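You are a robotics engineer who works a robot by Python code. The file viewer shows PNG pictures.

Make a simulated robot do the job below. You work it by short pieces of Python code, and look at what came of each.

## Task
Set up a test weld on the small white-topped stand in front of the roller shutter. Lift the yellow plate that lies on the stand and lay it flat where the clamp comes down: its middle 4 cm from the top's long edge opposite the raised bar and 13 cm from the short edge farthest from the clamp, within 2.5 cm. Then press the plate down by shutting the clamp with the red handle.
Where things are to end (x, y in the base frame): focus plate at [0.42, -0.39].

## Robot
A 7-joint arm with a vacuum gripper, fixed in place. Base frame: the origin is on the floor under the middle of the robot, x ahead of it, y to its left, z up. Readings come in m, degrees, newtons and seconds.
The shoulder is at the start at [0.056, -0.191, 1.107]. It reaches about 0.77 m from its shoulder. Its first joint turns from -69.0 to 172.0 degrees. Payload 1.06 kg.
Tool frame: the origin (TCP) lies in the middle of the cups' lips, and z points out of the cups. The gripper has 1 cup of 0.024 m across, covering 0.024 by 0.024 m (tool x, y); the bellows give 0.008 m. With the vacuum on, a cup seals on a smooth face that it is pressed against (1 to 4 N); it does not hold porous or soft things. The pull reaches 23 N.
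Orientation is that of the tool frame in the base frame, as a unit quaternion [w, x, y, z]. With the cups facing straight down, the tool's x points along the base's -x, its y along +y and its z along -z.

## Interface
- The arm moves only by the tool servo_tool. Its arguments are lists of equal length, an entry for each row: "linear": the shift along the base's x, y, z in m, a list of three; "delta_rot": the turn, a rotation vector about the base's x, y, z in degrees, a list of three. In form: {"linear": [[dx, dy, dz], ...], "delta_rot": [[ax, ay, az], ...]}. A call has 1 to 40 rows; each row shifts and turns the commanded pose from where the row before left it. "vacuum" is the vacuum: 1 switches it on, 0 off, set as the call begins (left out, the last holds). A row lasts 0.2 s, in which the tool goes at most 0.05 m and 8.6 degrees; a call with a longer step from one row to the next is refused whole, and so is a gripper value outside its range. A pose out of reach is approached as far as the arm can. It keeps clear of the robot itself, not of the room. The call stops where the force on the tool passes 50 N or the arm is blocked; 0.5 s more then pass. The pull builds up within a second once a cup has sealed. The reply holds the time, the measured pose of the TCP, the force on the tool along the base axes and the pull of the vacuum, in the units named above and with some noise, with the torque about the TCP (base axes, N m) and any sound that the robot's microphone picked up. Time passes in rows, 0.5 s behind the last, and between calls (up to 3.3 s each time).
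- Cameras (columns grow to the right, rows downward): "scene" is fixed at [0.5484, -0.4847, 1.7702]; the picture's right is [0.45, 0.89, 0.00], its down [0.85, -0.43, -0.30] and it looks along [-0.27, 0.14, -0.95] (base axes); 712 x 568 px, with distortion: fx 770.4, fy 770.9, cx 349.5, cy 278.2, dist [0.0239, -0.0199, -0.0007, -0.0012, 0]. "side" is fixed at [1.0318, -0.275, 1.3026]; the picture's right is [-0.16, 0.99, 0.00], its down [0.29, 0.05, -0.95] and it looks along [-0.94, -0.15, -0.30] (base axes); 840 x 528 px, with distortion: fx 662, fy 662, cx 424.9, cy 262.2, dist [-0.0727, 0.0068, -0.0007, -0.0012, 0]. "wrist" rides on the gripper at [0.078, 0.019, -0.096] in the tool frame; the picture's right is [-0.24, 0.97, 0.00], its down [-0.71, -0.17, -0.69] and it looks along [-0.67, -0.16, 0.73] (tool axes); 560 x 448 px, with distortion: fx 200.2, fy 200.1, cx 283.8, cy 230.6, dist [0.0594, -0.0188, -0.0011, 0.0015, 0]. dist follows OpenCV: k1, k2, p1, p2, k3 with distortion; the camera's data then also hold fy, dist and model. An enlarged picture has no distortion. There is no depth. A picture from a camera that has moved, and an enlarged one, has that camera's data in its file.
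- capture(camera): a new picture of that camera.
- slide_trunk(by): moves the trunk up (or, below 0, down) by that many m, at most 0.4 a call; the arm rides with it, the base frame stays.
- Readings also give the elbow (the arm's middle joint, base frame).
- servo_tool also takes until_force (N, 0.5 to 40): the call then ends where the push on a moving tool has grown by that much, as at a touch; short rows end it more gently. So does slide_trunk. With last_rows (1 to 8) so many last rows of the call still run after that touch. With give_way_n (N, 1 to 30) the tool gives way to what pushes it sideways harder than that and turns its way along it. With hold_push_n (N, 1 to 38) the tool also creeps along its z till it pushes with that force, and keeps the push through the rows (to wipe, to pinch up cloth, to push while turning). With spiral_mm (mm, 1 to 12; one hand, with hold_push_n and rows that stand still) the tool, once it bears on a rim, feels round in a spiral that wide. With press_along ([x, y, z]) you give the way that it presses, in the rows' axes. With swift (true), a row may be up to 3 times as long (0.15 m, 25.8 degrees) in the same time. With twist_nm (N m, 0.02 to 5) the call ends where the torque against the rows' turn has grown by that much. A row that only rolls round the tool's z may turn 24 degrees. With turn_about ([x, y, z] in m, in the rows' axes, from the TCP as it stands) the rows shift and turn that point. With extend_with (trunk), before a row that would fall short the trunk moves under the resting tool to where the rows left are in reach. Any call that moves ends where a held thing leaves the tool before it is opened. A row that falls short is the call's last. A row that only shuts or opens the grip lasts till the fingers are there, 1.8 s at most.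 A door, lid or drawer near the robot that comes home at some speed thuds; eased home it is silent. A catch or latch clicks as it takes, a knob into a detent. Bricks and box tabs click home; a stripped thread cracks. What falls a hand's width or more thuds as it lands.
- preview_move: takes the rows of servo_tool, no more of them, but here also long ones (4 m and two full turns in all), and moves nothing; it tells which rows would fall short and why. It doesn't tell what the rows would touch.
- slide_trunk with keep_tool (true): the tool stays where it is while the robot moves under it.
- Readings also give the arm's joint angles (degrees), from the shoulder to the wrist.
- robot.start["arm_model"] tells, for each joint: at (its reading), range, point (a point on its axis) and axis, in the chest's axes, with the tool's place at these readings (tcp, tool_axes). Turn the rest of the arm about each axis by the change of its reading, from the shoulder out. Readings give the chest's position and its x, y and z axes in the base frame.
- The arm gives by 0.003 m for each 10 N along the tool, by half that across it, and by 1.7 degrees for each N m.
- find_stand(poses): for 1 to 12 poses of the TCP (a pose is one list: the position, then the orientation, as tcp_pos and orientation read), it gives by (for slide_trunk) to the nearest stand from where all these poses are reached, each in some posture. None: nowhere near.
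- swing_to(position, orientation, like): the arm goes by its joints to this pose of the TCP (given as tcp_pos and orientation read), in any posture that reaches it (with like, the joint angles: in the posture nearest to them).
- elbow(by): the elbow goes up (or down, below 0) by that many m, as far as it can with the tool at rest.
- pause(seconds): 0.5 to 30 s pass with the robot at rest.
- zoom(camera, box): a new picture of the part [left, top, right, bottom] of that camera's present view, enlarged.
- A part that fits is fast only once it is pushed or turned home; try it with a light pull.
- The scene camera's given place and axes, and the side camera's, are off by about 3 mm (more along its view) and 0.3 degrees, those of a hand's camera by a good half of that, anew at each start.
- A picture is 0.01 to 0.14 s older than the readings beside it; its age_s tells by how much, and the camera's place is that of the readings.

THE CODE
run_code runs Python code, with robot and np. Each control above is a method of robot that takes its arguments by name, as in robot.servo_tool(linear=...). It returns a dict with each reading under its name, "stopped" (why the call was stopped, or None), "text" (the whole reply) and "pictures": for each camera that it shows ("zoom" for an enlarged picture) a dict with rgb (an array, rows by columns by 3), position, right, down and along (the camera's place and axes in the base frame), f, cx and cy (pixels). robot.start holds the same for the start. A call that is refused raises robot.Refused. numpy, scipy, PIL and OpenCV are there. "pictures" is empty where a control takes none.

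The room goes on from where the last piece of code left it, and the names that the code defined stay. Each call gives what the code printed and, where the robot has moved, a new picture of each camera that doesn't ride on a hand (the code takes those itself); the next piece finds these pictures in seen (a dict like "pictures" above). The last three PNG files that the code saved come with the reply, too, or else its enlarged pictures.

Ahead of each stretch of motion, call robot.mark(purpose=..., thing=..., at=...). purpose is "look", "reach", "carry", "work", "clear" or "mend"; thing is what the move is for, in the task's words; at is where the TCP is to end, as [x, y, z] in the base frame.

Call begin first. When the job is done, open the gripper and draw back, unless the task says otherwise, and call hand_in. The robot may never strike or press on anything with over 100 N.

Request:
begin()

```text
The code runs in /workdir/runs/start0.
time_s: 0.0
tcp_pos: [0.2787, -0.2843, 1.2521]
orientation: [0.0, 0.0, 1.0, 0.0]
force: [-0.9, -1.0, 0.4]
wrist_torque: [0.03, -0.03, -0.01]
pull: 0.1
joint angles: [25.9, 126.1, 34.5, 94.3, -46.5, 115.2, -154.2]
elbow: [0.0771, -0.423, 1.2999]
trunk travel left (down, up): [-0.4, 0.092]
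chest position: [0.0381, 0.0007, 1.1156]
chest axes: [[0.9067, -0.0002, -0.4217], [0.0002, 1.0, 0.0], [0.4217, -0.0001, 0.9067]]
at 0 s; pictures: scene, side
```

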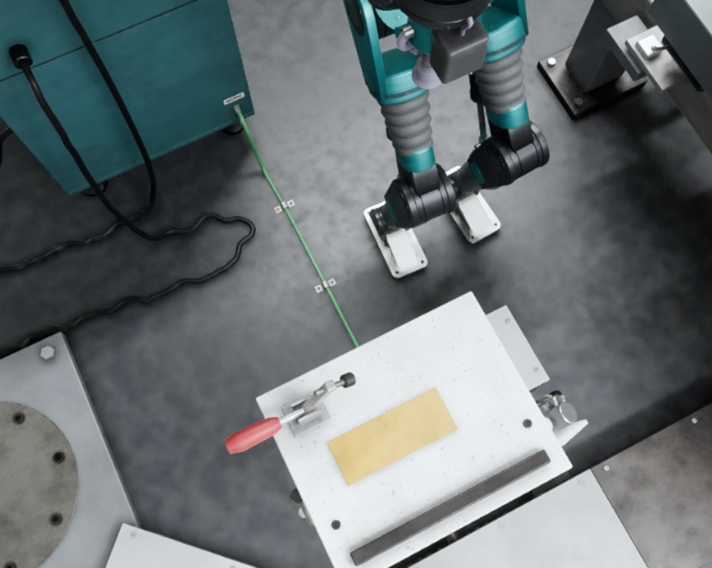

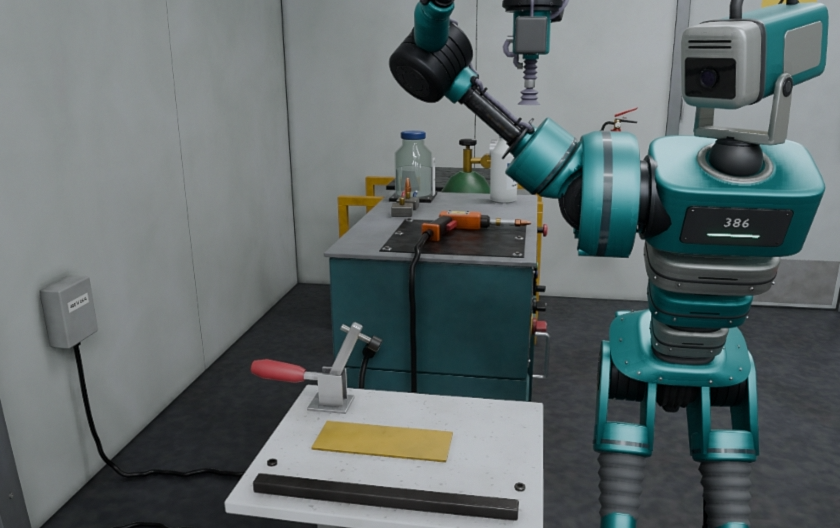

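```python
import json
from PIL import Image
print({k:v for k,v in robot.start.items() if k not in('pictures',)})
for c in ['scene','side']:
    p=robot.start['pictures'][c]
    print(c,{k:v for k,v in p.items() if k!='rgb'})
z1=robot.zoom(camera='scene',box=[210,340,380,476])
z2=robot.zoom(camera='side',box=[240,310,400,430])
z3=robot.zoom(camera='scene',box=[230,270,600,568])
for z in (z1,z2,z3):
    print(z['text']); print({k:v for k,v in z['pictures']['zoom'].items() if k!='rgb'}, z['pictures']['zoom']['rgb'].shape)
```

```text
{'stopped': None, 'text': 'time_s: 0.0\ntcp_pos: [0.2787, -0.2843, 1.2521]\norientation: [0.0, 0.0, 1.0, 0.0]\nforce: [-0.9, -1.0, 0.4]\nwrist_torque: [0.03, -0.03, -0.01]\npull: 0.1\njoint angles: [25.9, 126.1, 34.5, 94.3, -46.5, 115.2, -154.2]\nelbow: [0.0771, -0.423, 1.2999]\ntrunk travel left (down, up): [-0.4, 0.092]\nchest position: [0.0381, 0.0007, 1.1156]\nchest axes: [[0.9067, -0.0002, -0.4217], [0.0002, 1.0, 0.0], [0.4217, -0.0001, 0.9067]]', 'time_s': 0.0, 'tcp_pos': [0.2787, -0.2843, 1.2521], 'orientation': [0.0, 0.0, 1.0, 0.0], 'force': [-0.9, -1.0, 0.4], 'wrist_torque': [0.03, -0.03, -0.01], 'pull': 0.1, 'joint angles': [25.9, 126.1, 34.5, 94.3, -46.5, 115.2, -154.2], 'elbow': [0.0771, -0.423, 1.2999], 'trunk travel left (down, up)': [-0.4, 0.092], 'chest position': [0.0381, 0.0007, 1.1156], 'chest axes': [[0.9067, -0.0002, -0.4217], [0.0002, 1.0, 0.0], [0.4217, -0.0001, 0.9067]], 'arm_model': {'at': [25.93, 126.14, 34.49, 94.32, -46.46, 115.16, -154.2], 'range': [[-66.0, 170.0], [-23.0, 147.0], [-147.0, 147.0], [2.0, 144.0], [-164.0, 164.0], [-115.0, 115.0], [-172.0, 172.0]], 'point': [[0.02, -0.1244, 0.0], [0.02, -0.1914, 0.0], [-0.0033, -0.2645, 0.048], [-0.0422, -0.4254, 0.1821], [0.0014, -0.4127, 0.264], [0.0838, -0.2847, 0.3912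], [0.1071, -0.2847, 0.3413]], 'axis': [[0.0, -1.0, 0.0], [-0.8994, 0.0, -0.4372], [-0.2578, -0.8076, 0.5304], [-0.8003, 0.4861, 0.351], [0.5592, 0.3939, 0.7295], [-0.3945, 0.9003, -0.1838], [0.4222, 0.0, -0.9065]], 'slides': [False, False, False, False, False, False, False], 'tcp': [0.1611, -0.2847, 0.2253], 'tool_axes': [[-0.9065, 0.0001, -0.4222], [0.0001, 1.0, 0.0], [0.4222, 0.0, -0.9065]]}}
scene {'position': array([ 0.5484, -0.4847,  1.7702]), 'right': array([0.4469, 0.8946, 0.    ]), 'down': array([ 0.8528, -0.426 , -0.302 ]), 'along': array([-0.2702,  0.135 , -0.9533]), 'f': 770.4, 'cx': 349.5, 'cy': 278.2, 'fy': 770.9, 'dist': array([ 0.0239, -0.0199, -0.0007, -0.0012,  0.    ]), 'model': 'radial', 'age_s': 0.063}
side {'position': array([ 1.0318, -0.275 ,  1.3026]), 'right': array([-0.1613,  0.9869,  0.    ]), 'down': array([ 0.2937,  0.048 , -0.9547]), 'along': array([-0.9422, -0.154 , -0.2976]), 'f': 662.0, 'cx': 424.9, 'cy': 262.2, 'fy': 662.0, 'dist': array([-0.0727,  0.0068, -0.0007, -0.0012,  0.    ]), 'model': 'radial', 'age_s': 0.059}
4.19 times; it has an f, cx and cy of its own
{'position': array([ 0.5484, -0.4847,  1.7702]), 'right': array([0.4469, 0.8946, 0.    ]), 'down': array([ 0.8528, -0.426 , -0.302 ]), 'along': array([-0.2702,  0.135 , -0.9533]), 'f': 3230.2, 'cx': 583.8, 'cy': -258.0, 'age_s': 0.063} (571, 712, 3)
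4.32 times; it has an f, cx and cy of its own
{'position': array([ 1.0318, -0.275 ,  1.3026]), 'right': array([-0.1613,  0.9869,  0.    ]), 'down': array([ 0.2937,  0.048 , -0.9547]), 'along': array([-0.9422, -0.154 , -0.2976]), 'f': 2858.5, 'cx': 876.7, 'cy': -206.5, 'age_s': 0.059} (526, 840, 3)
1.92 times; it has an f, cx and cy of its own
{'position': array([ 0.5484, -0.4847,  1.7702]), 'right': array([0.4469, 0.8946, 0.    ]), 'down': array([ 0.8528, -0.426 , -0.302 ]), 'along': array([-0.2702,  0.135 , -0.9533]), 'f': 1479.9, 'cx': 230.2, 'cy': 15.6, 'age_s': 0.063} (571, 712, 3)
at 0 s; pictures: 002_zoom.png, 003_zoom.png, 004_zoom.png
```

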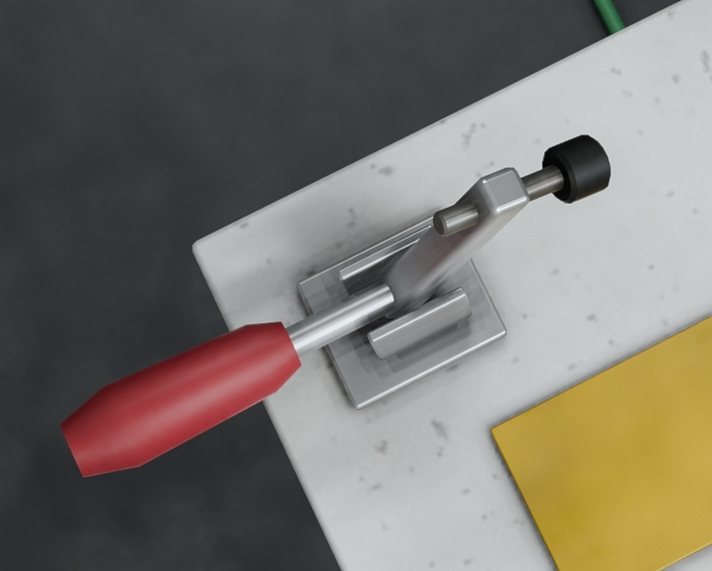

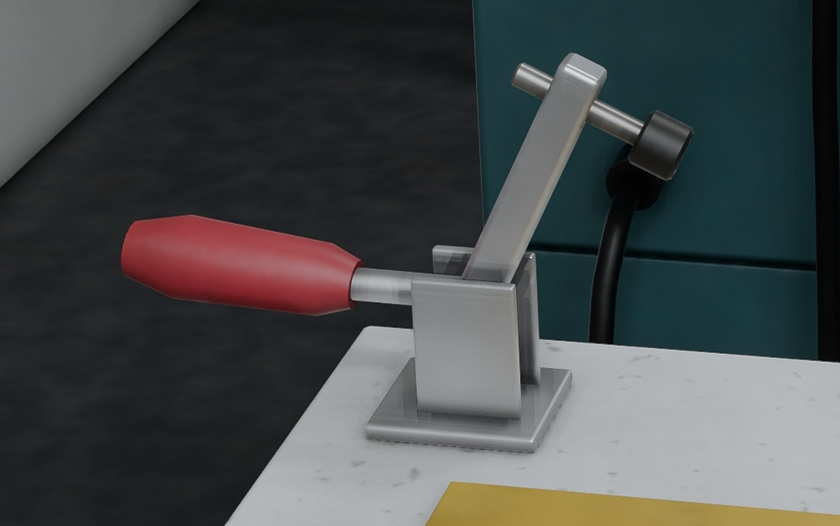

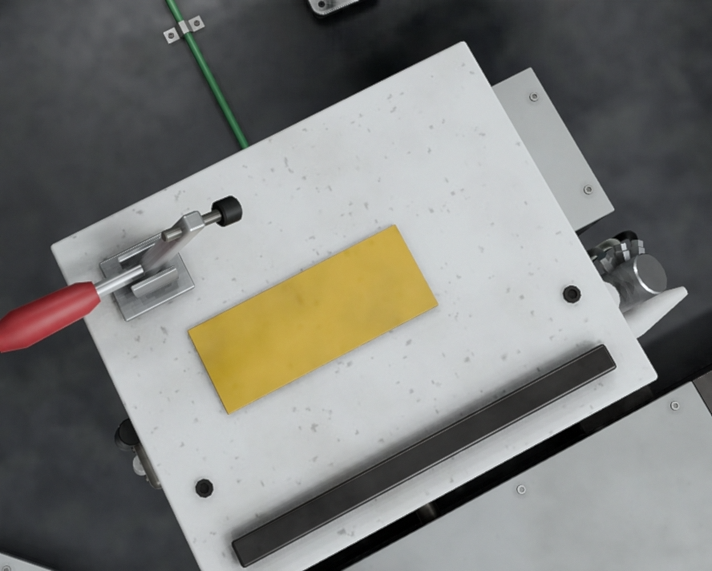

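```python
z4=robot.zoom(camera='side',box=[210,370,560,528])
z5=robot.zoom(camera='side',box=[300,405,470,480])
z6=robot.zoom(camera='scene',box=[315,370,475,498])
for z in (z4,z5,z6):
    print(z['text']); print({k:v for k,v in z['pictures']['zoom'].items() if k in('f','cx','cy')}, z['pictures']['zoom']['rgb'].shape)
```

```text
2.36 times; it has an f, cx and cy of its own
{'f': 1560.4, 'cx': 515.9, 'cy': -133.2} (526, 840, 3)
4.89 times; it has an f, cx and cy of its own
{'f': 3238.6, 'cx': 616.8, 'cy': -626.6} (526, 840, 3)
4.45 times; it has an f, cx and cy of its own
{'f': 3428.7, 'cx': 153.4, 'cy': -407.2} (571, 712, 3)
at 0 s; pictures: 005_zoom.png, 006_zoom.png, 007_zoom.png
```

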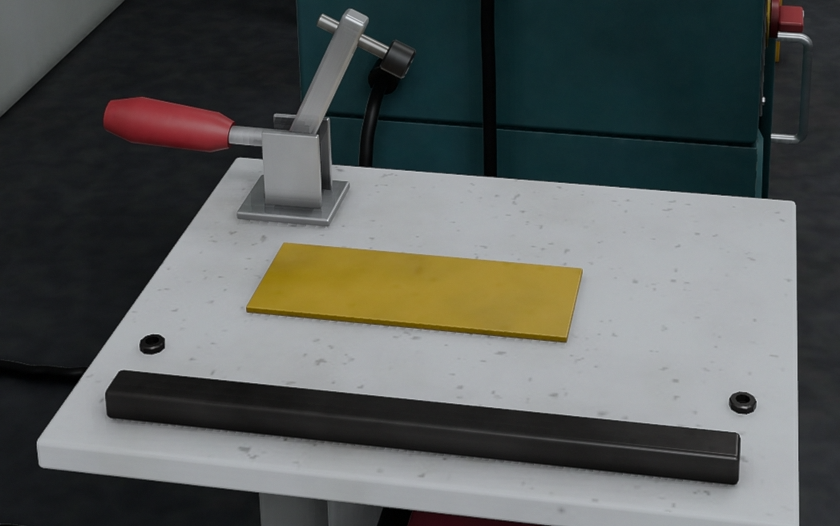

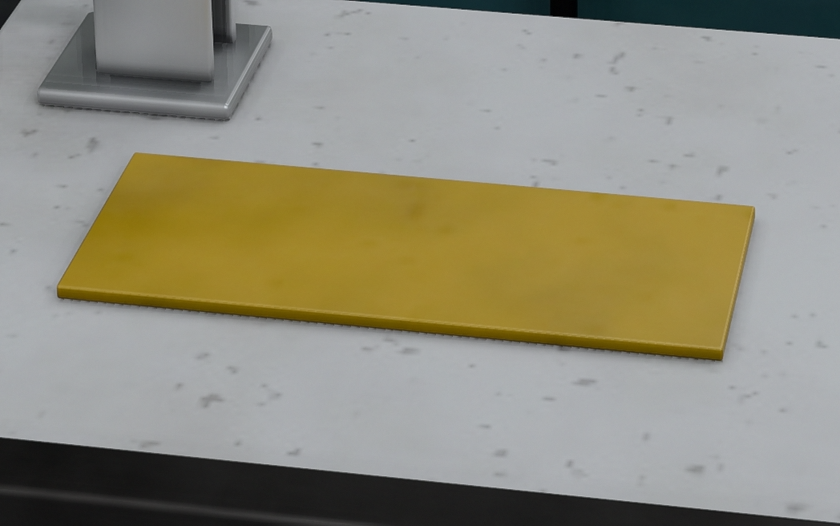

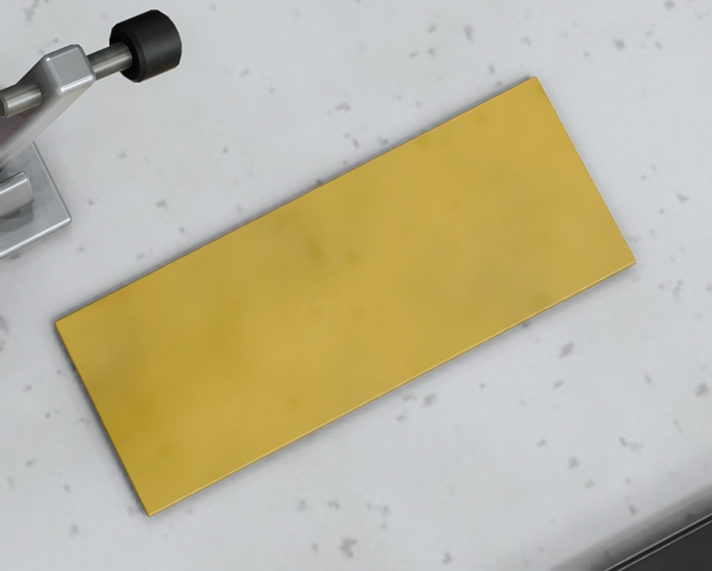

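```python
import cv2
np.set_printoptions(precision=4,suppress=True)
def P(z): return z['pictures']['zoom']
def ray(p,u,v):
    if 'dist' in p:
        K=np.array([[p['f'],0,p['cx']],[0,p.get('fy',p['f']),p['cy']],[0,0,1]])
        x,y=cv2.undistortPoints(np.array([[[u,v]]],float),K,np.array(p['dist']))[0,0]
    else:
        x=(u-p['cx'])/p['f']; y=(v-p['cy'])/p['f']
    d=np.array(p['along'])+x*np.array(p['right'])+y*np.array(p['down'])
    return np.array(p['position']),d/np.linalg.norm(d)
def tri(*obs):
    A=np.zeros((3,3));b=np.zeros(3);rs=[ray(*o) for o in obs]
    for o,d in rs:
        M=np.eye(3)-np.outer(d,d);A+=M;b+=M@o
    X=np.linalg.solve(A,b)
    return X,[round(float(np.linalg.norm(np.cross(X-o,d))),4) for o,d in rs]
def onz(p,u,v,z):
    o,d=ray(p,u,v);return o+d*(z-o[2])/d[2]
def onx(p,u,v,x):
    o,d=ray(p,u,v);return o+d*(x-o[0])/d[0]
def proj(p,X):
    X=np.array(X)-p['position'];c=np.array([X@p['right'],X@p['down'],X@p['along']])
    if 'dist' in p:
        K=np.array([[p['f'],0,p['cx']],[0,p.get('fy',p['f']),p['cy']],[0,0,1]])
        return cv2.projectPoints(c[None],np.zeros(3),np.zeros(3),K,np.array(p['dist']))[0][0,0]
    return np.array([p['cx']+p['f']*c[0]/c[2],p['cy']+p['f']*c[1]/c[2]])
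pl=[]
for a,b in [((55,322),(135,153)),((535,76),(755,207)),((635,261),(723,350)),((149,515),(58,287))]:
    X,e=tri((P(z6),*a),(P(z5),*b));pl.append(X);print('plate',X,e)
pl=np.array(pl);print(pl.mean(0))
for n,a,b in [('t1',(51,246),(236,158)),('t2',(465,41),(796,201)),('bolt1',(204,488),(152,341)),('bolt2',(572,294),(742,400))]:
    print(n,*tri((P(z3),*a),(P(z4),*b)))
for n,a,b in [('corner',(192,245),(366,326)),('base1',(357,407),(366,428)),('base2',(507,333),(535,443)),('base3',(470,258),(572,370)),('handle end',(73,452),(127,248)),('handle neck',(293,345),(356,283)),('pad',(580,168),(661,145)),('armtip',(503,186),(583,66)),('screw end',(442,223),(520,75)),('cheekA',(371,337),(412,280)),('cheekB',(462,291),(515,285))]:
    print(n,*tri((P(z1),*a),(P(z2),*b)))
```

```text
plate [ 0.4662 -0.4689  0.9504] [0.0008, 0.0008]
plate [ 0.4656 -0.3402  0.9502] [0.0007, 0.0007]
plate [ 0.5148 -0.3401  0.95  ] [0.0006, 0.0006]
plate [ 0.5153 -0.4688  0.9503] [0.0007, 0.0007]
[ 0.4905 -0.4045  0.9502]
t1 [ 0.3904 -0.5165  0.9469] [0.0009, 0.0009]
t2 [ 0.3897 -0.2522  0.9473] [0.0009, 0.0009]
bolt1 [ 0.5435 -0.4972  0.9504] [0.0007, 0.0007]
bolt2 [ 0.543  -0.2722  0.9501] [0.0002, 0.0002]
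corner [ 0.3903 -0.5164  0.9471] [0.0012, 0.0012]
base1 [ 0.4464 -0.4965  0.9508] [0.0008, 0.0008]
base2 [ 0.4466 -0.4546  0.9506] [0.0011, 0.0011]
base3 [ 0.426  -0.4529  0.9588] [0.0032, 0.0032]
handle end [ 0.4301 -0.5613  0.9856] [0.0005, 0.0005]
handle neck [ 0.4297 -0.5033  0.9805] [0.001, 0.001]
pad [ 0.4291 -0.4256  1.0227] [0.0006, 0.0006]
armtip [ 0.4279 -0.4444  1.041 ] [0.0007, 0.0007]
screw end [ 0.4286 -0.46    1.0379] [0.001, 0.001]
cheekA [ 0.4374 -0.4859  0.9867] [0.0007, 0.0007]
cheekB [ 0.4372 -0.461   0.9872] [0.0013, 0.0013]
at 0 s; pictures: none, as the robot has not moved
```

```python
g1=robot.zoom(camera='side',box=[440,0,620,115])
g2=robot.zoom(camera='scene',box=[380,0,510,104])
for z in (g1,g2):
    print(z['text'], proj(P(z),robot.start['tcp_pos']))
w=robot.capture(camera='wrist')
Image.fromarray(P(g1)['rgb']).save('a.png');Image.fromarray(P(g2)['rgb']).save('b.png')
Image.fromarray(w['pictures']['wrist']['rgb']).resize((1120,896)).save('c.png')
print({k:v for k,v in w['pictures']['wrist'].items() if k!='rgb'})
```

```text
4.41 times; it has an f, cx and cy of its own [399.5116 479.5783]
5.48 times; it has an f, cx and cy of its own [250.7676 390.7791]
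{'position': array([ 0.1998, -0.2634,  1.3464]), 'right': array([0.2359, 0.9718, 0.0009]), 'down': array([ 0.7076, -0.1724,  0.6853]), 'along': array([ 0.6661, -0.1609, -0.7283]), 'f': 200.2, 'cx': 283.8, 'cy': 230.6, 'fy': 200.1, 'dist': array([ 0.0594, -0.0188, -0.0011,  0.0015,  0.    ]), 'model': 'radial', 'age_s': 0.045}
at 0 s; pictures: a.png, b.png, c.png
```

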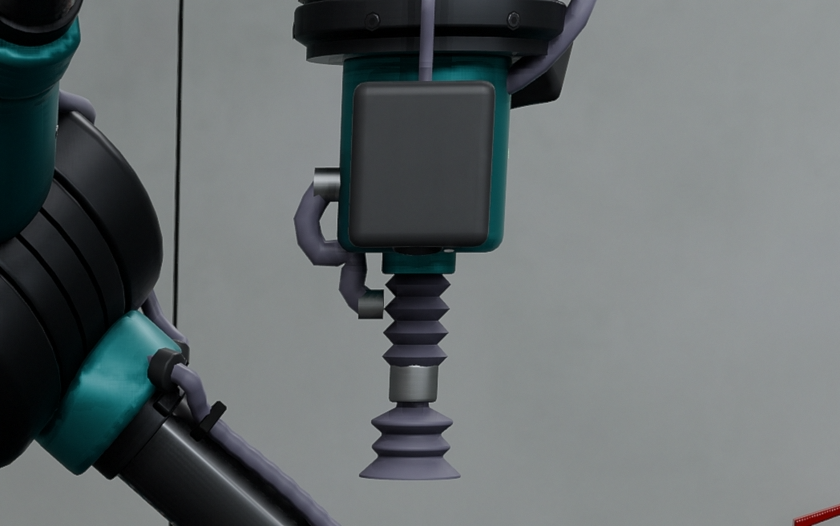

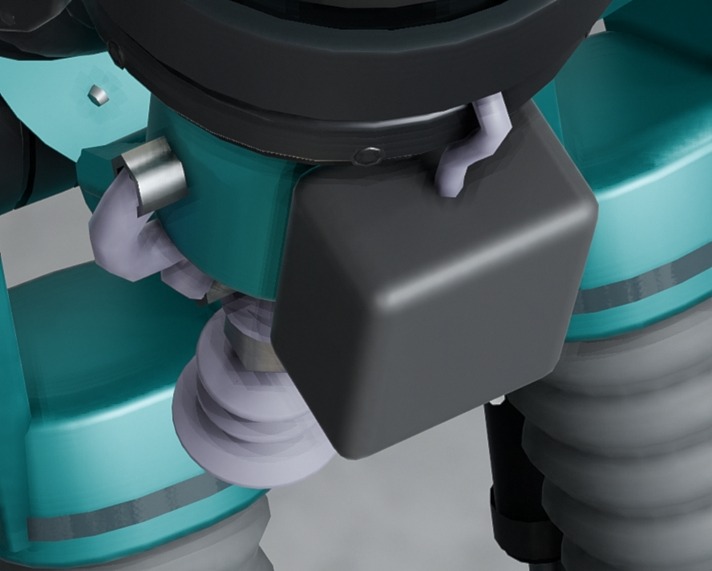

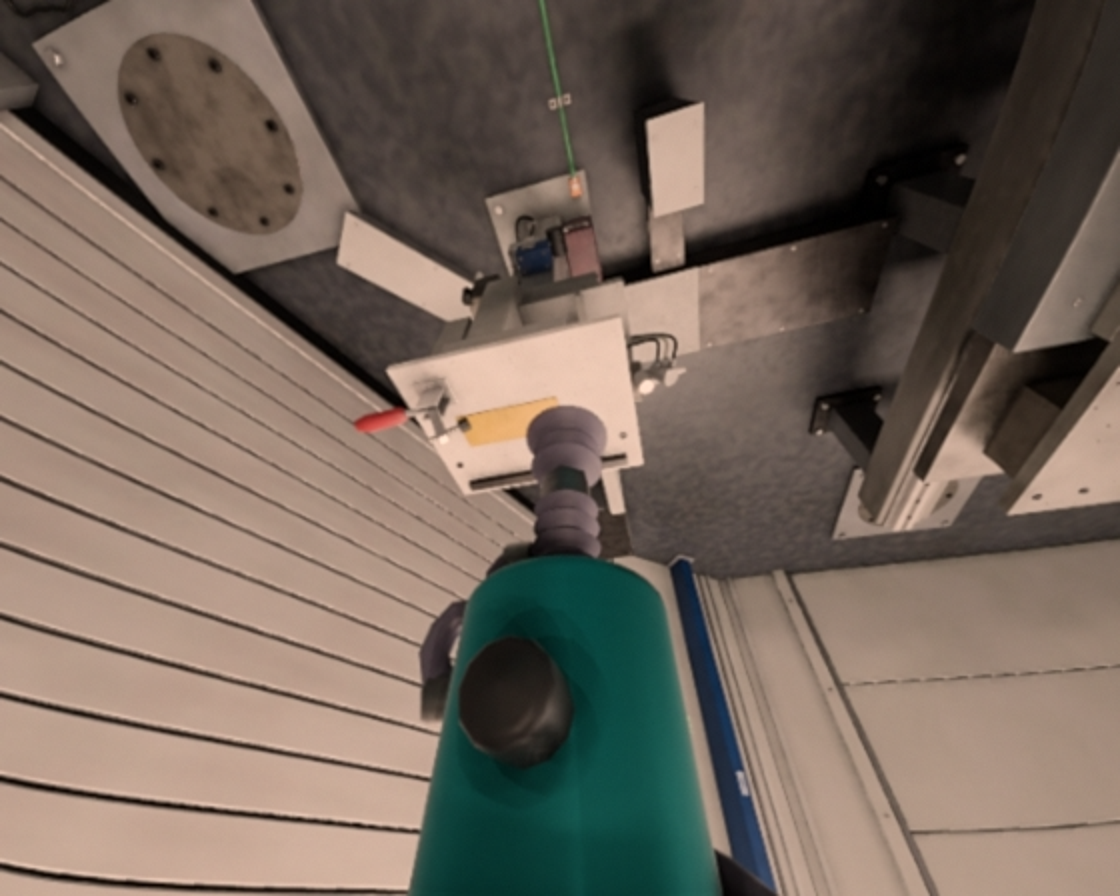

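```python
pw=w['pictures']['wrist']
for uv in [(0,57),(60,100),(115,135)]: print('shutter foot',onz(pw,*uv,0))
for n,uv in [('corner1',(194,184)),('corner2',(310,158)),('corner3',(320.5,232)),('corner4',(233,246.5))]: print(n,onz(pw,*uv,0.947))
ps=P(z2)
for n,uv in [('handle end',(127,248)),('neck',(356,283)),('rod in',(411,289)),('arm low',(492,272)),('arm tip',(583,64)),('screw end',(520,75)),('pad top',(642,136)),('pad bottom',(683,156)),('grip top',(192,215)),('grip bot',(180,298)),('grip top2',(333,243)),('grip bot2',(318,315))]:
    print(n,onx(ps,*uv,0.429))
k1=robot.zoom(camera='side',box=[290,315,400,420])
k2=robot.zoom(camera='wrist',box=[165,150,335,260])
```

```text
shutter foot [-0.0672 -1.668   0.    ]
shutter foot [ 0.1677 -1.5388  0.    ]
shutter foot [ 0.3909 -1.3896  0.    ]
corner1 [ 0.3797 -0.5122  0.947 ]
corner2 [ 0.3811 -0.2524  0.947 ]
corner3 [ 0.5942 -0.2548  0.947 ]
corner4 [ 0.5923 -0.5125  0.947 ]
handle end [ 0.429  -0.5613  0.9851]
neck [ 0.429  -0.5025  0.9804]
rod in [ 0.429  -0.4886  0.9799]
arm low [ 0.429  -0.4679  0.9862]
arm tip [ 0.429  -0.4434  1.0421]
screw end [ 0.429  -0.4589  1.0383]
pad top [ 0.429  -0.4296  1.0247]
pad bottom [ 0.429  -0.4198  1.0203]
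grip top [ 0.429  -0.5436  0.9954]
grip bot [ 0.429  -0.5484  0.9725]
grip top2 [ 0.429  -0.5078  0.9907]
grip bot2 [ 0.429  -0.5128  0.9708]
at 0 s; pictures: 011_zoom.png, 012_zoom.png
```

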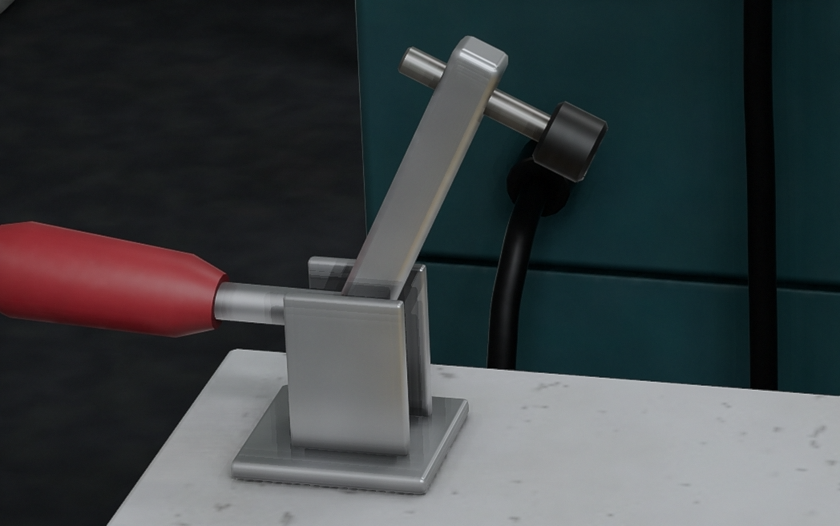

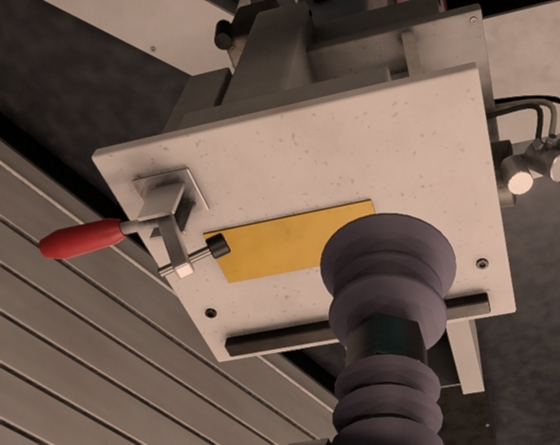

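```python
from scipy.spatial.transform import Rotation as R, Slerp
for n,a,b,c in [('t1',(51,246),(236,158),(93,153)),('t2',(465,41),(796,201),(477,67)),('bolt1',(204,488),(152,341),(210,313)),('bolt2',(572,294),(742,400),(482,263))]:
    print(n,*tri((P(z3),*a),(P(z4),*b),(P(k2),*c)), onz(P(k2),*c,0.947 if n[0]=='t' else 0.95))
def q2R(q): return R.from_quat([q[1],q[2],q[3],q[0]])
def R2q(r):
    x,y,z,w_=r.as_quat(); return [w_,x,y,z]
Rdown=q2R([0,0,1,0])
def rows(poses,p0,r0):
    L=[];D=[]
    for p,r in poses:
        L.append((np.array(p)-p0).tolist());D.append(np.degrees((r*r0.inv()).as_rotvec()).tolist());p0=np.array(p);r0=r
    return dict(linear=L,delta_rot=D)
p0=np.array(robot.start['tcp_pos'])
def Rh(t,yaw=0): return R.from_euler('z',yaw,degrees=True)*R.from_euler('y',-(90-t),degrees=True)*Rdown
print(Rh(20).as_matrix())
for t in (15,25,35):
    ps_=[([0.488,-0.398,1.03],Rdown),([0.488,-0.398,0.95],Rdown),([0.427,-0.376,0.98],Rdown),([0.427,-0.376,0.95],Rdown),([0.42,-0.376,1.08],Rdown),([0.38,-0.55,1.05],Rh(t)),([0.38,-0.55,0.95],Rh(t)),([0.45,-0.55,0.95],Rh(t)),([0.45,-0.545,1.0],Rh(t)),([0.45,-0.51,1.03],Rh(t))]
    print(t,robot.preview_move(**rows(ps_,p0,Rdown))['text'])
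```

```text
t1 [ 0.3855 -0.5176  0.9414] [0.0042, 0.0026, 0.0033] [ 0.3793 -0.5127  0.947 ]
t2 [ 0.3858 -0.2517  0.9433] [0.0032, 0.002, 0.0025] [ 0.3814 -0.2521  0.947 ]
bolt1 [ 0.5406 -0.4985  0.9464] [0.0033, 0.0018, 0.0026] [ 0.5342 -0.4964  0.95  ]
bolt2 [ 0.5404 -0.2716  0.9462] [0.0027, 0.0017, 0.0022] [ 0.5343 -0.2715  0.95  ]
[[-0.342   0.      0.9397]
 [ 0.      1.      0.    ]
 [-0.9397  0.     -0.342 ]]
15 would fall short: row 1, 2, 6, 7, 8, 9, 10 (row 1: joint 7 at its end (1 is at the shoulder); short by 0.032 m and 0.0 degrees; another posture of the arm reaches the last pose; with extend_with the robot looks for a place from which the rows are in reach)
25 would fall short: row 1, 2, 6, 7, 8, 9, 10 (row 1: joint 7 at its end (1 is at the shoulder); short by 0.032 m and 0.0 degrees; another posture of the arm reaches the last pose; with extend_with the robot looks for a place from which the rows are in reach)
35 would fall short: row 1, 2, 6, 7, 8, 9, 10 (row 1: joint 7 at its end (1 is at the shoulder); short by 0.032 m and 0.0 degrees; another posture of the arm reaches the last pose; with extend_with the robot looks for a place from which the rows are in reach)
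at 0 s; pictures: scene, side
```

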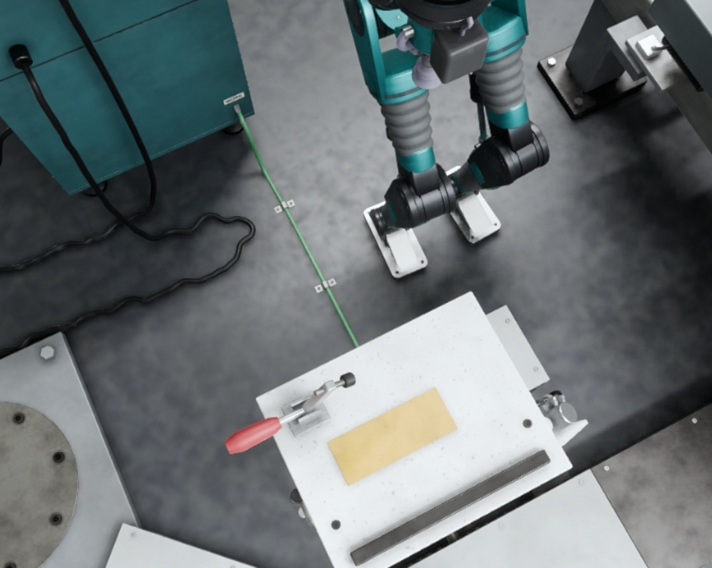

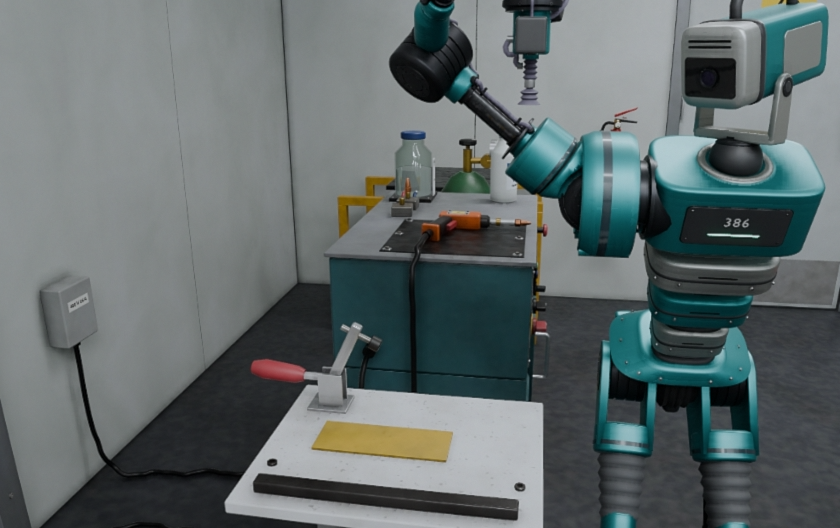

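```python
tcp0=np.array(robot.start['tcp_pos'])
lip,e=tri((P(g1),409.5,478),(P(g2),258,405));print('lip',lip,e,lip-tcp0)
for n,a,b in [('TL',(355,86),(380,303)),('TR',(490,86),(594,208)),('BL',(352,243),(345,456)),('BR',(487,245),(555,370)),('hose',(298,225),(97,235))]:
    X,e=tri((P(g1),*a),(P(g2),*b));print(n,X-lip,e)
am=robot.start['arm_model']
C0=np.array(robot.start['chest position']);CA=np.array(robot.start['chest axes']).T
q0=np.array(am['at']);rng=np.array(am['range']);pts=np.array(am['point']);axs=np.array(am['axis']);axs/=np.linalg.norm(axs,axis=1)[:,None]
def fk(q,C=C0,A=CA):
    Rm=np.eye(3);t=np.zeros(3);J=[];Z=[]
    for i in range(7):
        J.append(Rm@pts[i]+t);Z.append(Rm@axs[i])
        r=R.from_rotvec(axs[i]*np.radians(q[i]-q0[i])).as_matrix()
        t=Rm@(pts[i]-r@pts[i])+t;Rm=Rm@r
    p=C+A@(Rm@np.array(am['tcp'])+t);T=A@Rm@np.array(am['tool_axes']).T
    return p,R.from_matrix(T),C+np.array(J)@A.T,np.array(Z)@A.T
print(fk(q0)[0],fk(q0)[1].as_matrix(),fk(q0)[2])
def ik(q,p,r,it=30):
    q=q.copy()
    for _ in range(it):
        pp,rr,J,Z=fk(q);e=np.r_[p-pp,(r*rr.inv()).as_rotvec()*0.3]
        Jm=np.vstack([np.cross(Z,pp-J).T,Z.T*0.3])
        q+=np.degrees(Jm.T@np.linalg.solve(Jm@Jm.T+1e-5*np.eye(6),e))
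        if np.linalg.norm(e)<1e-5:break
    return q
def track(poses,q=q0,n=15):
    p,r,_,_=fk(q)
    for p1,r1 in poses:
        s=Slerp([0,1],R.concatenate([r,r1]))
        for u in np.linspace(0,1,n+1)[1:]: q=ik(q,p+(np.array(p1)-p)*u,s(u))
        p=np.array(p1);r=r1;print(p,q.round(0),'elbow',fk(q)[2][3].round(2))
def Rz(a): return R.from_euler('z',a,degrees=True)
for yaw in (-30,-90):
    Rp=Rz(yaw)*Rdown;t=25
    ps_=[([0.488,-0.398,1.03],Rp),([0.488,-0.398,0.95],Rp),([0.427,-0.376,0.95],Rp),([0.42,-0.376,1.08],Rp),([0.38,-0.55,1.05],Rh(t)),([0.38,-0.55,0.95],Rh(t)),([0.45,-0.55,0.95],Rh(t)),([0.45,-0.545,1.0],Rh(t)),([0.45,-0.51,1.03],Rh(t))]
    print(yaw);track(ps_);print(robot.preview_move(**rows(ps_,p0,Rdown))['text'])
```

```text
lip [ 0.2809 -0.2831  1.2522] [0.0013, 0.0013] [0.0022 0.0012 0.0001]
TL [ 0.0404 -0.0155  0.0892] [0.001, 0.001]
TR [0.04   0.0142 0.0887] [0.0015, 0.0015]
BL [ 0.0398 -0.0151  0.0552] [0.0013, 0.0013]
BR [0.0404 0.0152 0.0545] [0.0016, 0.0016]
hose [ 0.0001 -0.0296  0.0597] [0.0013, 0.0013]
[ 0.2791 -0.2841  1.2519] [[-1.      0.0003  0.0005]
 [ 0.0003  1.     -0.    ]
 [-0.0005 -0.     -1.    ]] [[ 0.0562 -0.1237  1.1072]
 [ 0.0562 -0.1907  1.1072]
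 [ 0.0553 -0.2638  1.1605]
 [ 0.0765 -0.4247  1.2985]
 [ 0.1506 -0.412   1.3544]
 [ 0.279  -0.2841  1.435 ]
 [ 0.2791 -0.2841  1.3799]]
-30
[ 0.488 -0.398  1.03 ] [ -17.  129.   25.   67.  -55.   81. -153.] elbow [ 0.21 -0.42  1.24]
[ 0.488 -0.398  0.95 ] [ -25.  127.   24.   71.  -56.   71. -152.] elbow [ 0.22 -0.42  1.21]
[ 0.427 -0.376  0.95 ] [ -12.  119.   19.   90.  -66.   71. -141.] elbow [ 0.17 -0.45  1.21]
[ 0.42  -0.376  1.08 ] [   2.  122.   21.   84.  -60.   89. -144.] elbow [ 0.15 -0.44  1.25]
[ 0.38 -0.55  1.05] [  28.   46.   62.   95. -110.   85. -213.] elbow [ 0.08 -0.42  0.92]
[ 0.38 -0.55  0.95] [  23.   33.   62.   93. -111.   78. -227.] elbow [ 0.06 -0.38  0.87]
[ 0.45 -0.55  0.95] [  33.   36.   51.   85. -116.   72. -226.] elbow [ 0.11 -0.39  0.88]
[ 0.45  -0.545  1.   ] [  36.   41.   50.   88. -117.   76. -218.] elbow [ 0.12 -0.41  0.9 ]
[ 0.45 -0.51  1.03] [  37.   42.   48.   96. -119.   79. -209.] elbow [ 0.12 -0.41  0.91]
would fall short: row 5, 6, 7, 8, 9 (row 5: joint 7 at its end (1 is at the shoulder); short by 0.067 m and 26.0 degrees; another posture of the arm reaches the last pose; with extend_with the robot looks for a place from which the rows are in reach)
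-90
[ 0.488 -0.398  1.03 ] [-14. 133.  16.  68. -48.  78. -96.] elbow [ 0.21 -0.41  1.25]
[ 0.488 -0.398  0.95 ] [-22. 130.  16.  72. -50.  67. -94.] elbow [ 0.22 -0.42  1.22]
[ 0.427 -0.376  0.95 ] [ -8. 124.   9.  90. -59.  65. -84.] elbow [ 0.17 -0.44  1.24]
[ 0.42  -0.376  1.08 ] [  6. 128.  11.  85. -53.  83. -88.] elbow [ 0.14 -0.42  1.28]
[ 0.38 -0.55  1.05] [ 115.  117.  -93.   97.  -51.   29. -224.] elbow [-0.06 -0.47  1.11]
[ 0.38 -0.55  0.95] [ 133.  118. -122.   97.  -44.   20. -242.] elbow [-0.05 -0.47  1.06]
[ 0.45 -0.55  0.95] [ 139.  105. -131.   88.  -39.   15. -242.] elbow [ 0.01 -0.49  1.07]
[ 0.45  -0.545  1.   ] [ 126.  105. -110.   89.  -52.   21. -225.] elbow [ 0.01 -0.49  1.09]
[ 0.45 -0.51  1.03] [ 117.  105.  -96.   96.  -69.   23. -205.] elbow [ 0.   -0.49  1.1 ]
would fall short: row 5, 6, 7, 8, 9 (row 5: joint 7 at its end (1 is at the shoulder); short by 0.031 m and 18.0 degrees; another posture of the arm reaches the last pose; with extend_with the robot looks for a place from which the rows are in reach)
at 0 s; pictures: scene, side
```

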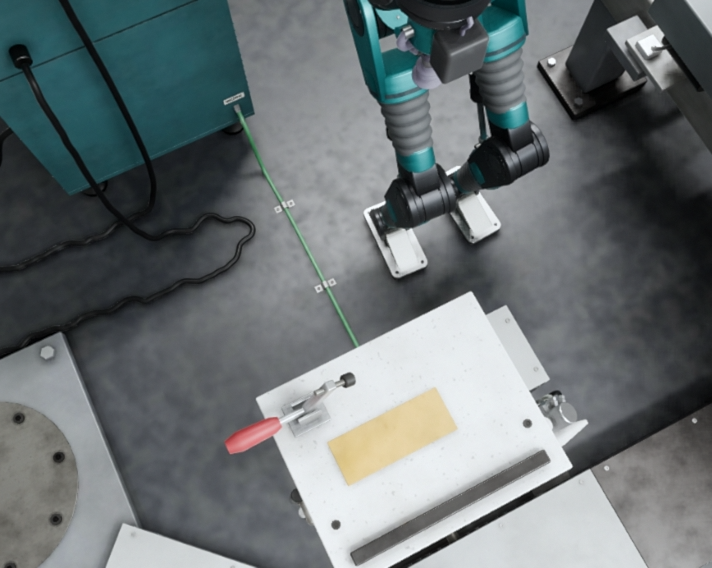

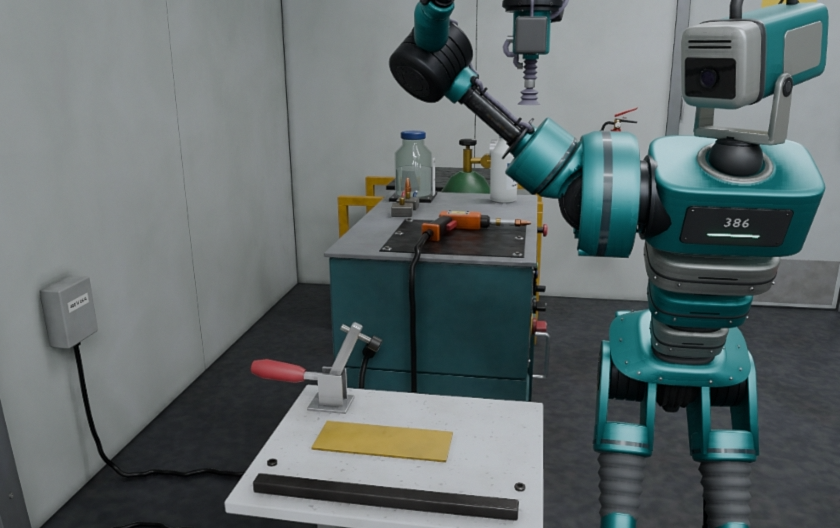

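```python
def Rh(t,roll,yaw=0): return Rz(yaw)*R.from_euler('y',-(90-t),degrees=True)*Rz(-roll)*Rdown
Rp=Rz(-30)*Rdown
for t,roll in ((30,60),(30,90),(35,75),(40,70)):
    r=Rh(t,roll);mid=Slerp([0,1],R.concatenate([Rp,r]))(0.5)
    ps_=[([0.488,-0.402,1.03],Rp),([0.488,-0.402,0.95],Rp),([0.427,-0.379,0.95],Rp),([0.41,-0.379,1.02],Rp),([0.37,-0.46,1.04],mid),([0.385,-0.545,0.98],r),([0.445,-0.545,0.943],r),([0.445,-0.54,1.0],r),([0.445,-0.51,1.025],r)]
    print(t,roll,'turn',np.degrees((r*Rp.inv()).magnitude()));track(ps_);print(robot.preview_move(**rows(ps_,p0,Rdown))['text'])
```

```text
30 60 turn 66.45188440657515
[ 0.488 -0.402  1.03 ] [ -17.  129.   25.   66.  -55.   82. -154.] elbow [ 0.21 -0.42  1.24]
[ 0.488 -0.402  0.95 ] [ -25.  127.   24.   70.  -56.   71. -152.] elbow [ 0.22 -0.43  1.21]
[ 0.427 -0.379  0.95 ] [ -11.  118.   19.   89.  -66.   71. -141.] elbow [ 0.17 -0.45  1.21]
[ 0.41  -0.379  1.02 ] [   1.  117.   18.   91.  -65.   82. -141.] elbow [ 0.14 -0.45  1.23]
[ 0.37 -0.46  1.04] [  27.   65.   44.  101. -106.  107. -141.] elbow [ 0.08 -0.47  1.  ]
[ 0.385 -0.545  0.98 ] [  25.   39.   60.   95. -114.   83. -158.] elbow [ 0.07 -0.4   0.89]
[ 0.445 -0.545  0.943] [  32.   38.   50.   86. -118.   75. -162.] elbow [ 0.1  -0.39  0.89]
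[ 0.445 -0.54   1.   ] [  35.   44.   49.   89. -118.   80. -154.] elbow [ 0.11 -0.42  0.91]
[ 0.445 -0.51   1.025] [  36.   45.   47.   96. -119.   83. -147.] elbow [ 0.11 -0.42  0.91]
every row is in reach
30 90 turn 82.81924421854171
[ 0.488 -0.402  1.03 ] [ -17.  129.   25.   66.  -55.   82. -154.] elbow [ 0.21 -0.42  1.24]
[ 0.488 -0.402  0.95 ] [ -25.  127.   24.   70.  -56.   71. -152.] elbow [ 0.22 -0.43  1.21]
[ 0.427 -0.379  0.95 ] [ -11.  118.   19.   89.  -66.   71. -141.] elbow [ 0.17 -0.45  1.21]
[ 0.41  -0.379  1.02 ] [   1.  117.   18.   91.  -65.   82. -141.] elbow [ 0.14 -0.45  1.23]
[ 0.37 -0.46  1.04] [  27.   65.   43.   98. -102.  107. -127.] elbow [ 0.08 -0.47  1.  ]
[ 0.385 -0.545  0.98 ] [  25.   39.   61.   95. -114.   84. -129.] elbow [ 0.07 -0.4   0.89]
[ 0.445 -0.545  0.943] [  32.   38.   50.   86. -119.   75. -132.] elbow [ 0.1  -0.39  0.89]
[ 0.445 -0.54   1.   ] [  36.   43.   49.   89. -119.   81. -125.] elbow [ 0.11 -0.41  0.91]
[ 0.445 -0.51   1.025] [  37.   44.   47.   96. -120.   84. -117.] elbow [ 0.12 -0.42  0.91]
every row is in reach
35 75 turn 69.93222260059294
[ 0.488 -0.402  1.03 ] [ -17.  129.   25.   66.  -55.   82. -154.] elbow [ 0.21 -0.42  1.24]
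[ 0.488 -0.402  0.95 ] [ -25.  127.   24.   70.  -56.   71. -152.] elbow [ 0.22 -0.43  1.21]
[ 0.427 -0.379  0.95 ] [ -11.  118.   19.   89.  -66.   71. -141.] elbow [ 0.17 -0.45  1.21]
[ 0.41  -0.379  1.02 ] [   1.  117.   18.   91.  -65.   82. -141.] elbow [ 0.14 -0.45  1.23]
[ 0.37 -0.46  1.04] [  28.   67.   41.   98. -104.  108. -133.] elbow [ 0.08 -0.48  1.01]
[ 0.385 -0.545  0.98 ] [  25.   42.   59.   95. -115.   86. -140.] elbow [ 0.07 -0.41  0.9 ]
[ 0.445 -0.545  0.943] [  32.   42.   47.   86. -120.   78. -143.] elbow [ 0.1  -0.41  0.9 ]
[ 0.445 -0.54   1.   ] [  36.   47.   46.   88. -119.   83. -136.] elbow [ 0.11 -0.43  0.93]
[ 0.445 -0.51   1.025] [  37.   48.   44.   95. -120.   86. -129.] elbow [ 0.12 -0.43  0.93]
every row is in reach
40 70 turn 63.21666116451197
[ 0.488 -0.402  1.03 ] [ -17.  129.   25.   66.  -55.   82. -154.] elbow [ 0.21 -0.42  1.24]
[ 0.488 -0.402  0.95 ] [ -25.  127.   24.   70.  -56.   71. -152.] elbow [ 0.22 -0.43  1.21]
[ 0.427 -0.379  0.95 ] [ -11.  118.   19.   89.  -66.   71. -141.] elbow [ 0.17 -0.45  1.21]
[ 0.41  -0.379  1.02 ] [   1.  117.   18.   91.  -65.   82. -141.] elbow [ 0.14 -0.45  1.23]
[ 0.37 -0.46  1.04] [  29.   69.   39.   98. -104.  109. -134.] elbow [ 0.09 -0.48  1.02]
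[ 0.385 -0.545  0.98 ] [  24.   46.   57.   94. -116.   89. -142.] elbow [ 0.07 -0.42  0.91]
[ 0.445 -0.545  0.943] [  32.   45.   44.   84. -121.   80. -145.] elbow [ 0.1  -0.42  0.91]
[ 0.445 -0.54   1.   ] [  37.   51.   43.   86. -119.   86. -139.] elbow [ 0.11 -0.44  0.94]
[ 0.445 -0.51   1.025] [  38.   52.   41.   93. -119.   89. -131.] elbow [ 0.12 -0.44  0.95]
every row is in reach
at 0 s; pictures: scene, side
```

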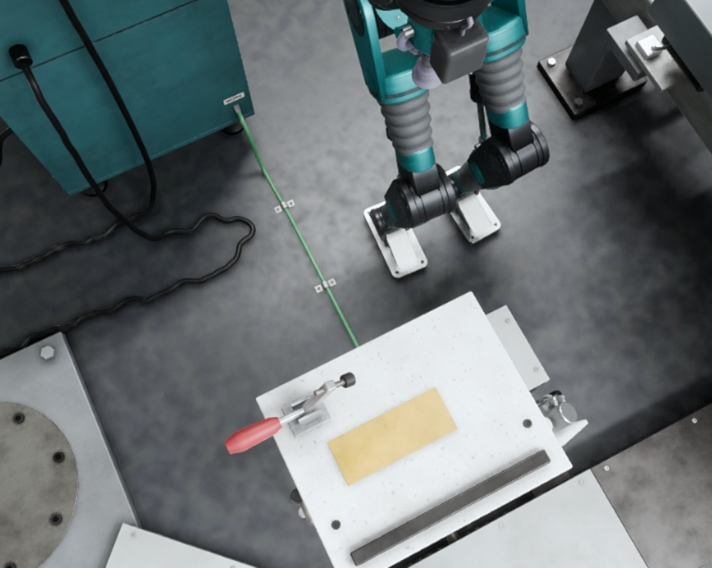

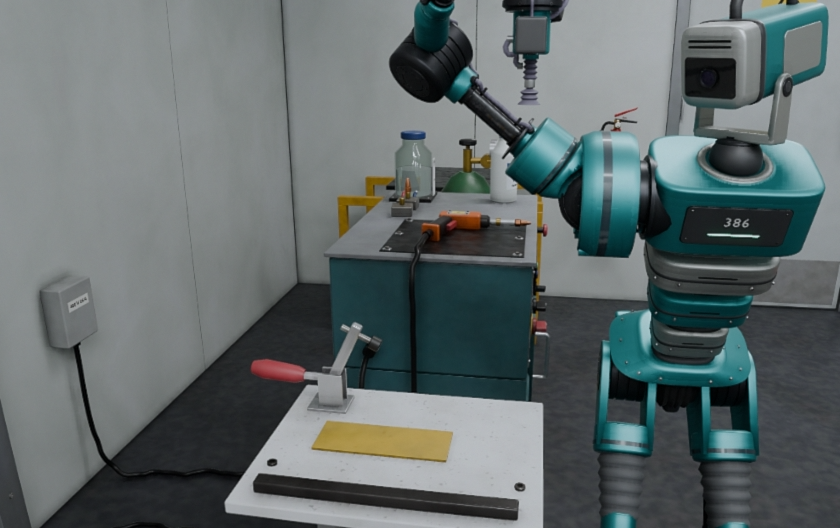

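```python
from scipy.special import comb
def bez(C,u):
    C=np.array(C,float);n=len(C)-1
    return sum(comb(n,i)*u**i*(1-u)**(n-i)*C[i] for i in range(n+1))
def ease(u): return 0.5-0.5*np.cos(np.pi*u)
def curve(C,r0,r1,n,rs=0.0,re=1.0):
    U=np.linspace(0,1,400);X=np.array([bez(C,u) for u in U]);S=np.r_[0,np.cumsum(np.linalg.norm(np.diff(X,axis=0),axis=1))];S/=S[-1]
    s=Slerp([0,1],R.concatenate([r0,r1]));out=[]
    for k in range(1,n+1):
        e=0.8*ease(k/n)+0.2*k/n
        out.append((bez(C,np.interp(e,S,U)),s(float(np.clip((e-rs)/(re-rs),0,1)))))
    return out
def show(r): print(r['text'])
hover=np.array([0.4865,-0.402,0.968])
path=curve([p0,[0.42,-0.34,1.19],[0.4865,-0.402,1.12],hover],Rdown,Rp,14,0,0.75)
rw=rows(path,p0,Rdown);print(np.linalg.norm(rw['linear'],axis=1).max(),np.linalg.norm(rw['delta_rot'],axis=1).max())
pv=robot.preview_move(**rw)['text'];print(pv)
if 'every row' in pv:
    robot.mark(purpose='reach',thing='yellow plate',at=[0.4865,-0.402,0.947])
    r=robot.servo_tool(**rw);show(r)
    h1=robot.zoom(camera='side',box=[290,310,470,470])
    h2=robot.capture(camera='wrist')
    Image.fromarray(P(h1)['rgb']).save('a.png');Image.fromarray(h2['pictures']['wrist']['rgb']).resize((1120,896),Image.LANCZOS).save('b.png')
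    print(proj(P(h1),r['tcp_pos']))
```

```text
0.041303097613151075 4.1317635147296
every row is in reach
time_s: 3.2
tcp_pos: [0.4876, -0.4022, 0.9659]
orientation: [0.001, 0.259, 0.966, 0.0]
force: [0.1, 0.0, 0.6]
wrist_torque: [-0.01, 0.01, -0.02]
pull: 0.0
joint angles: [-22.4, 126.9, 23.6, 70.3, -55.8, 72.9, -152.5]
elbow: [0.2125, -0.4239, 1.2151]
joints allow a turn about the tool's z of: [340.0, -20.0]
trunk travel left (down, up): [-0.4, 0.092]
chest position: [0.0381, 0.0006, 1.1156]
chest axes: [[0.9067, 0.0, -0.4218], [0.0, 1.0, 0.0], [0.4218, 0.0, 0.9067]]
[438.6474 372.4513]
at 3 s; pictures: scene, side, a.png, b.png
```

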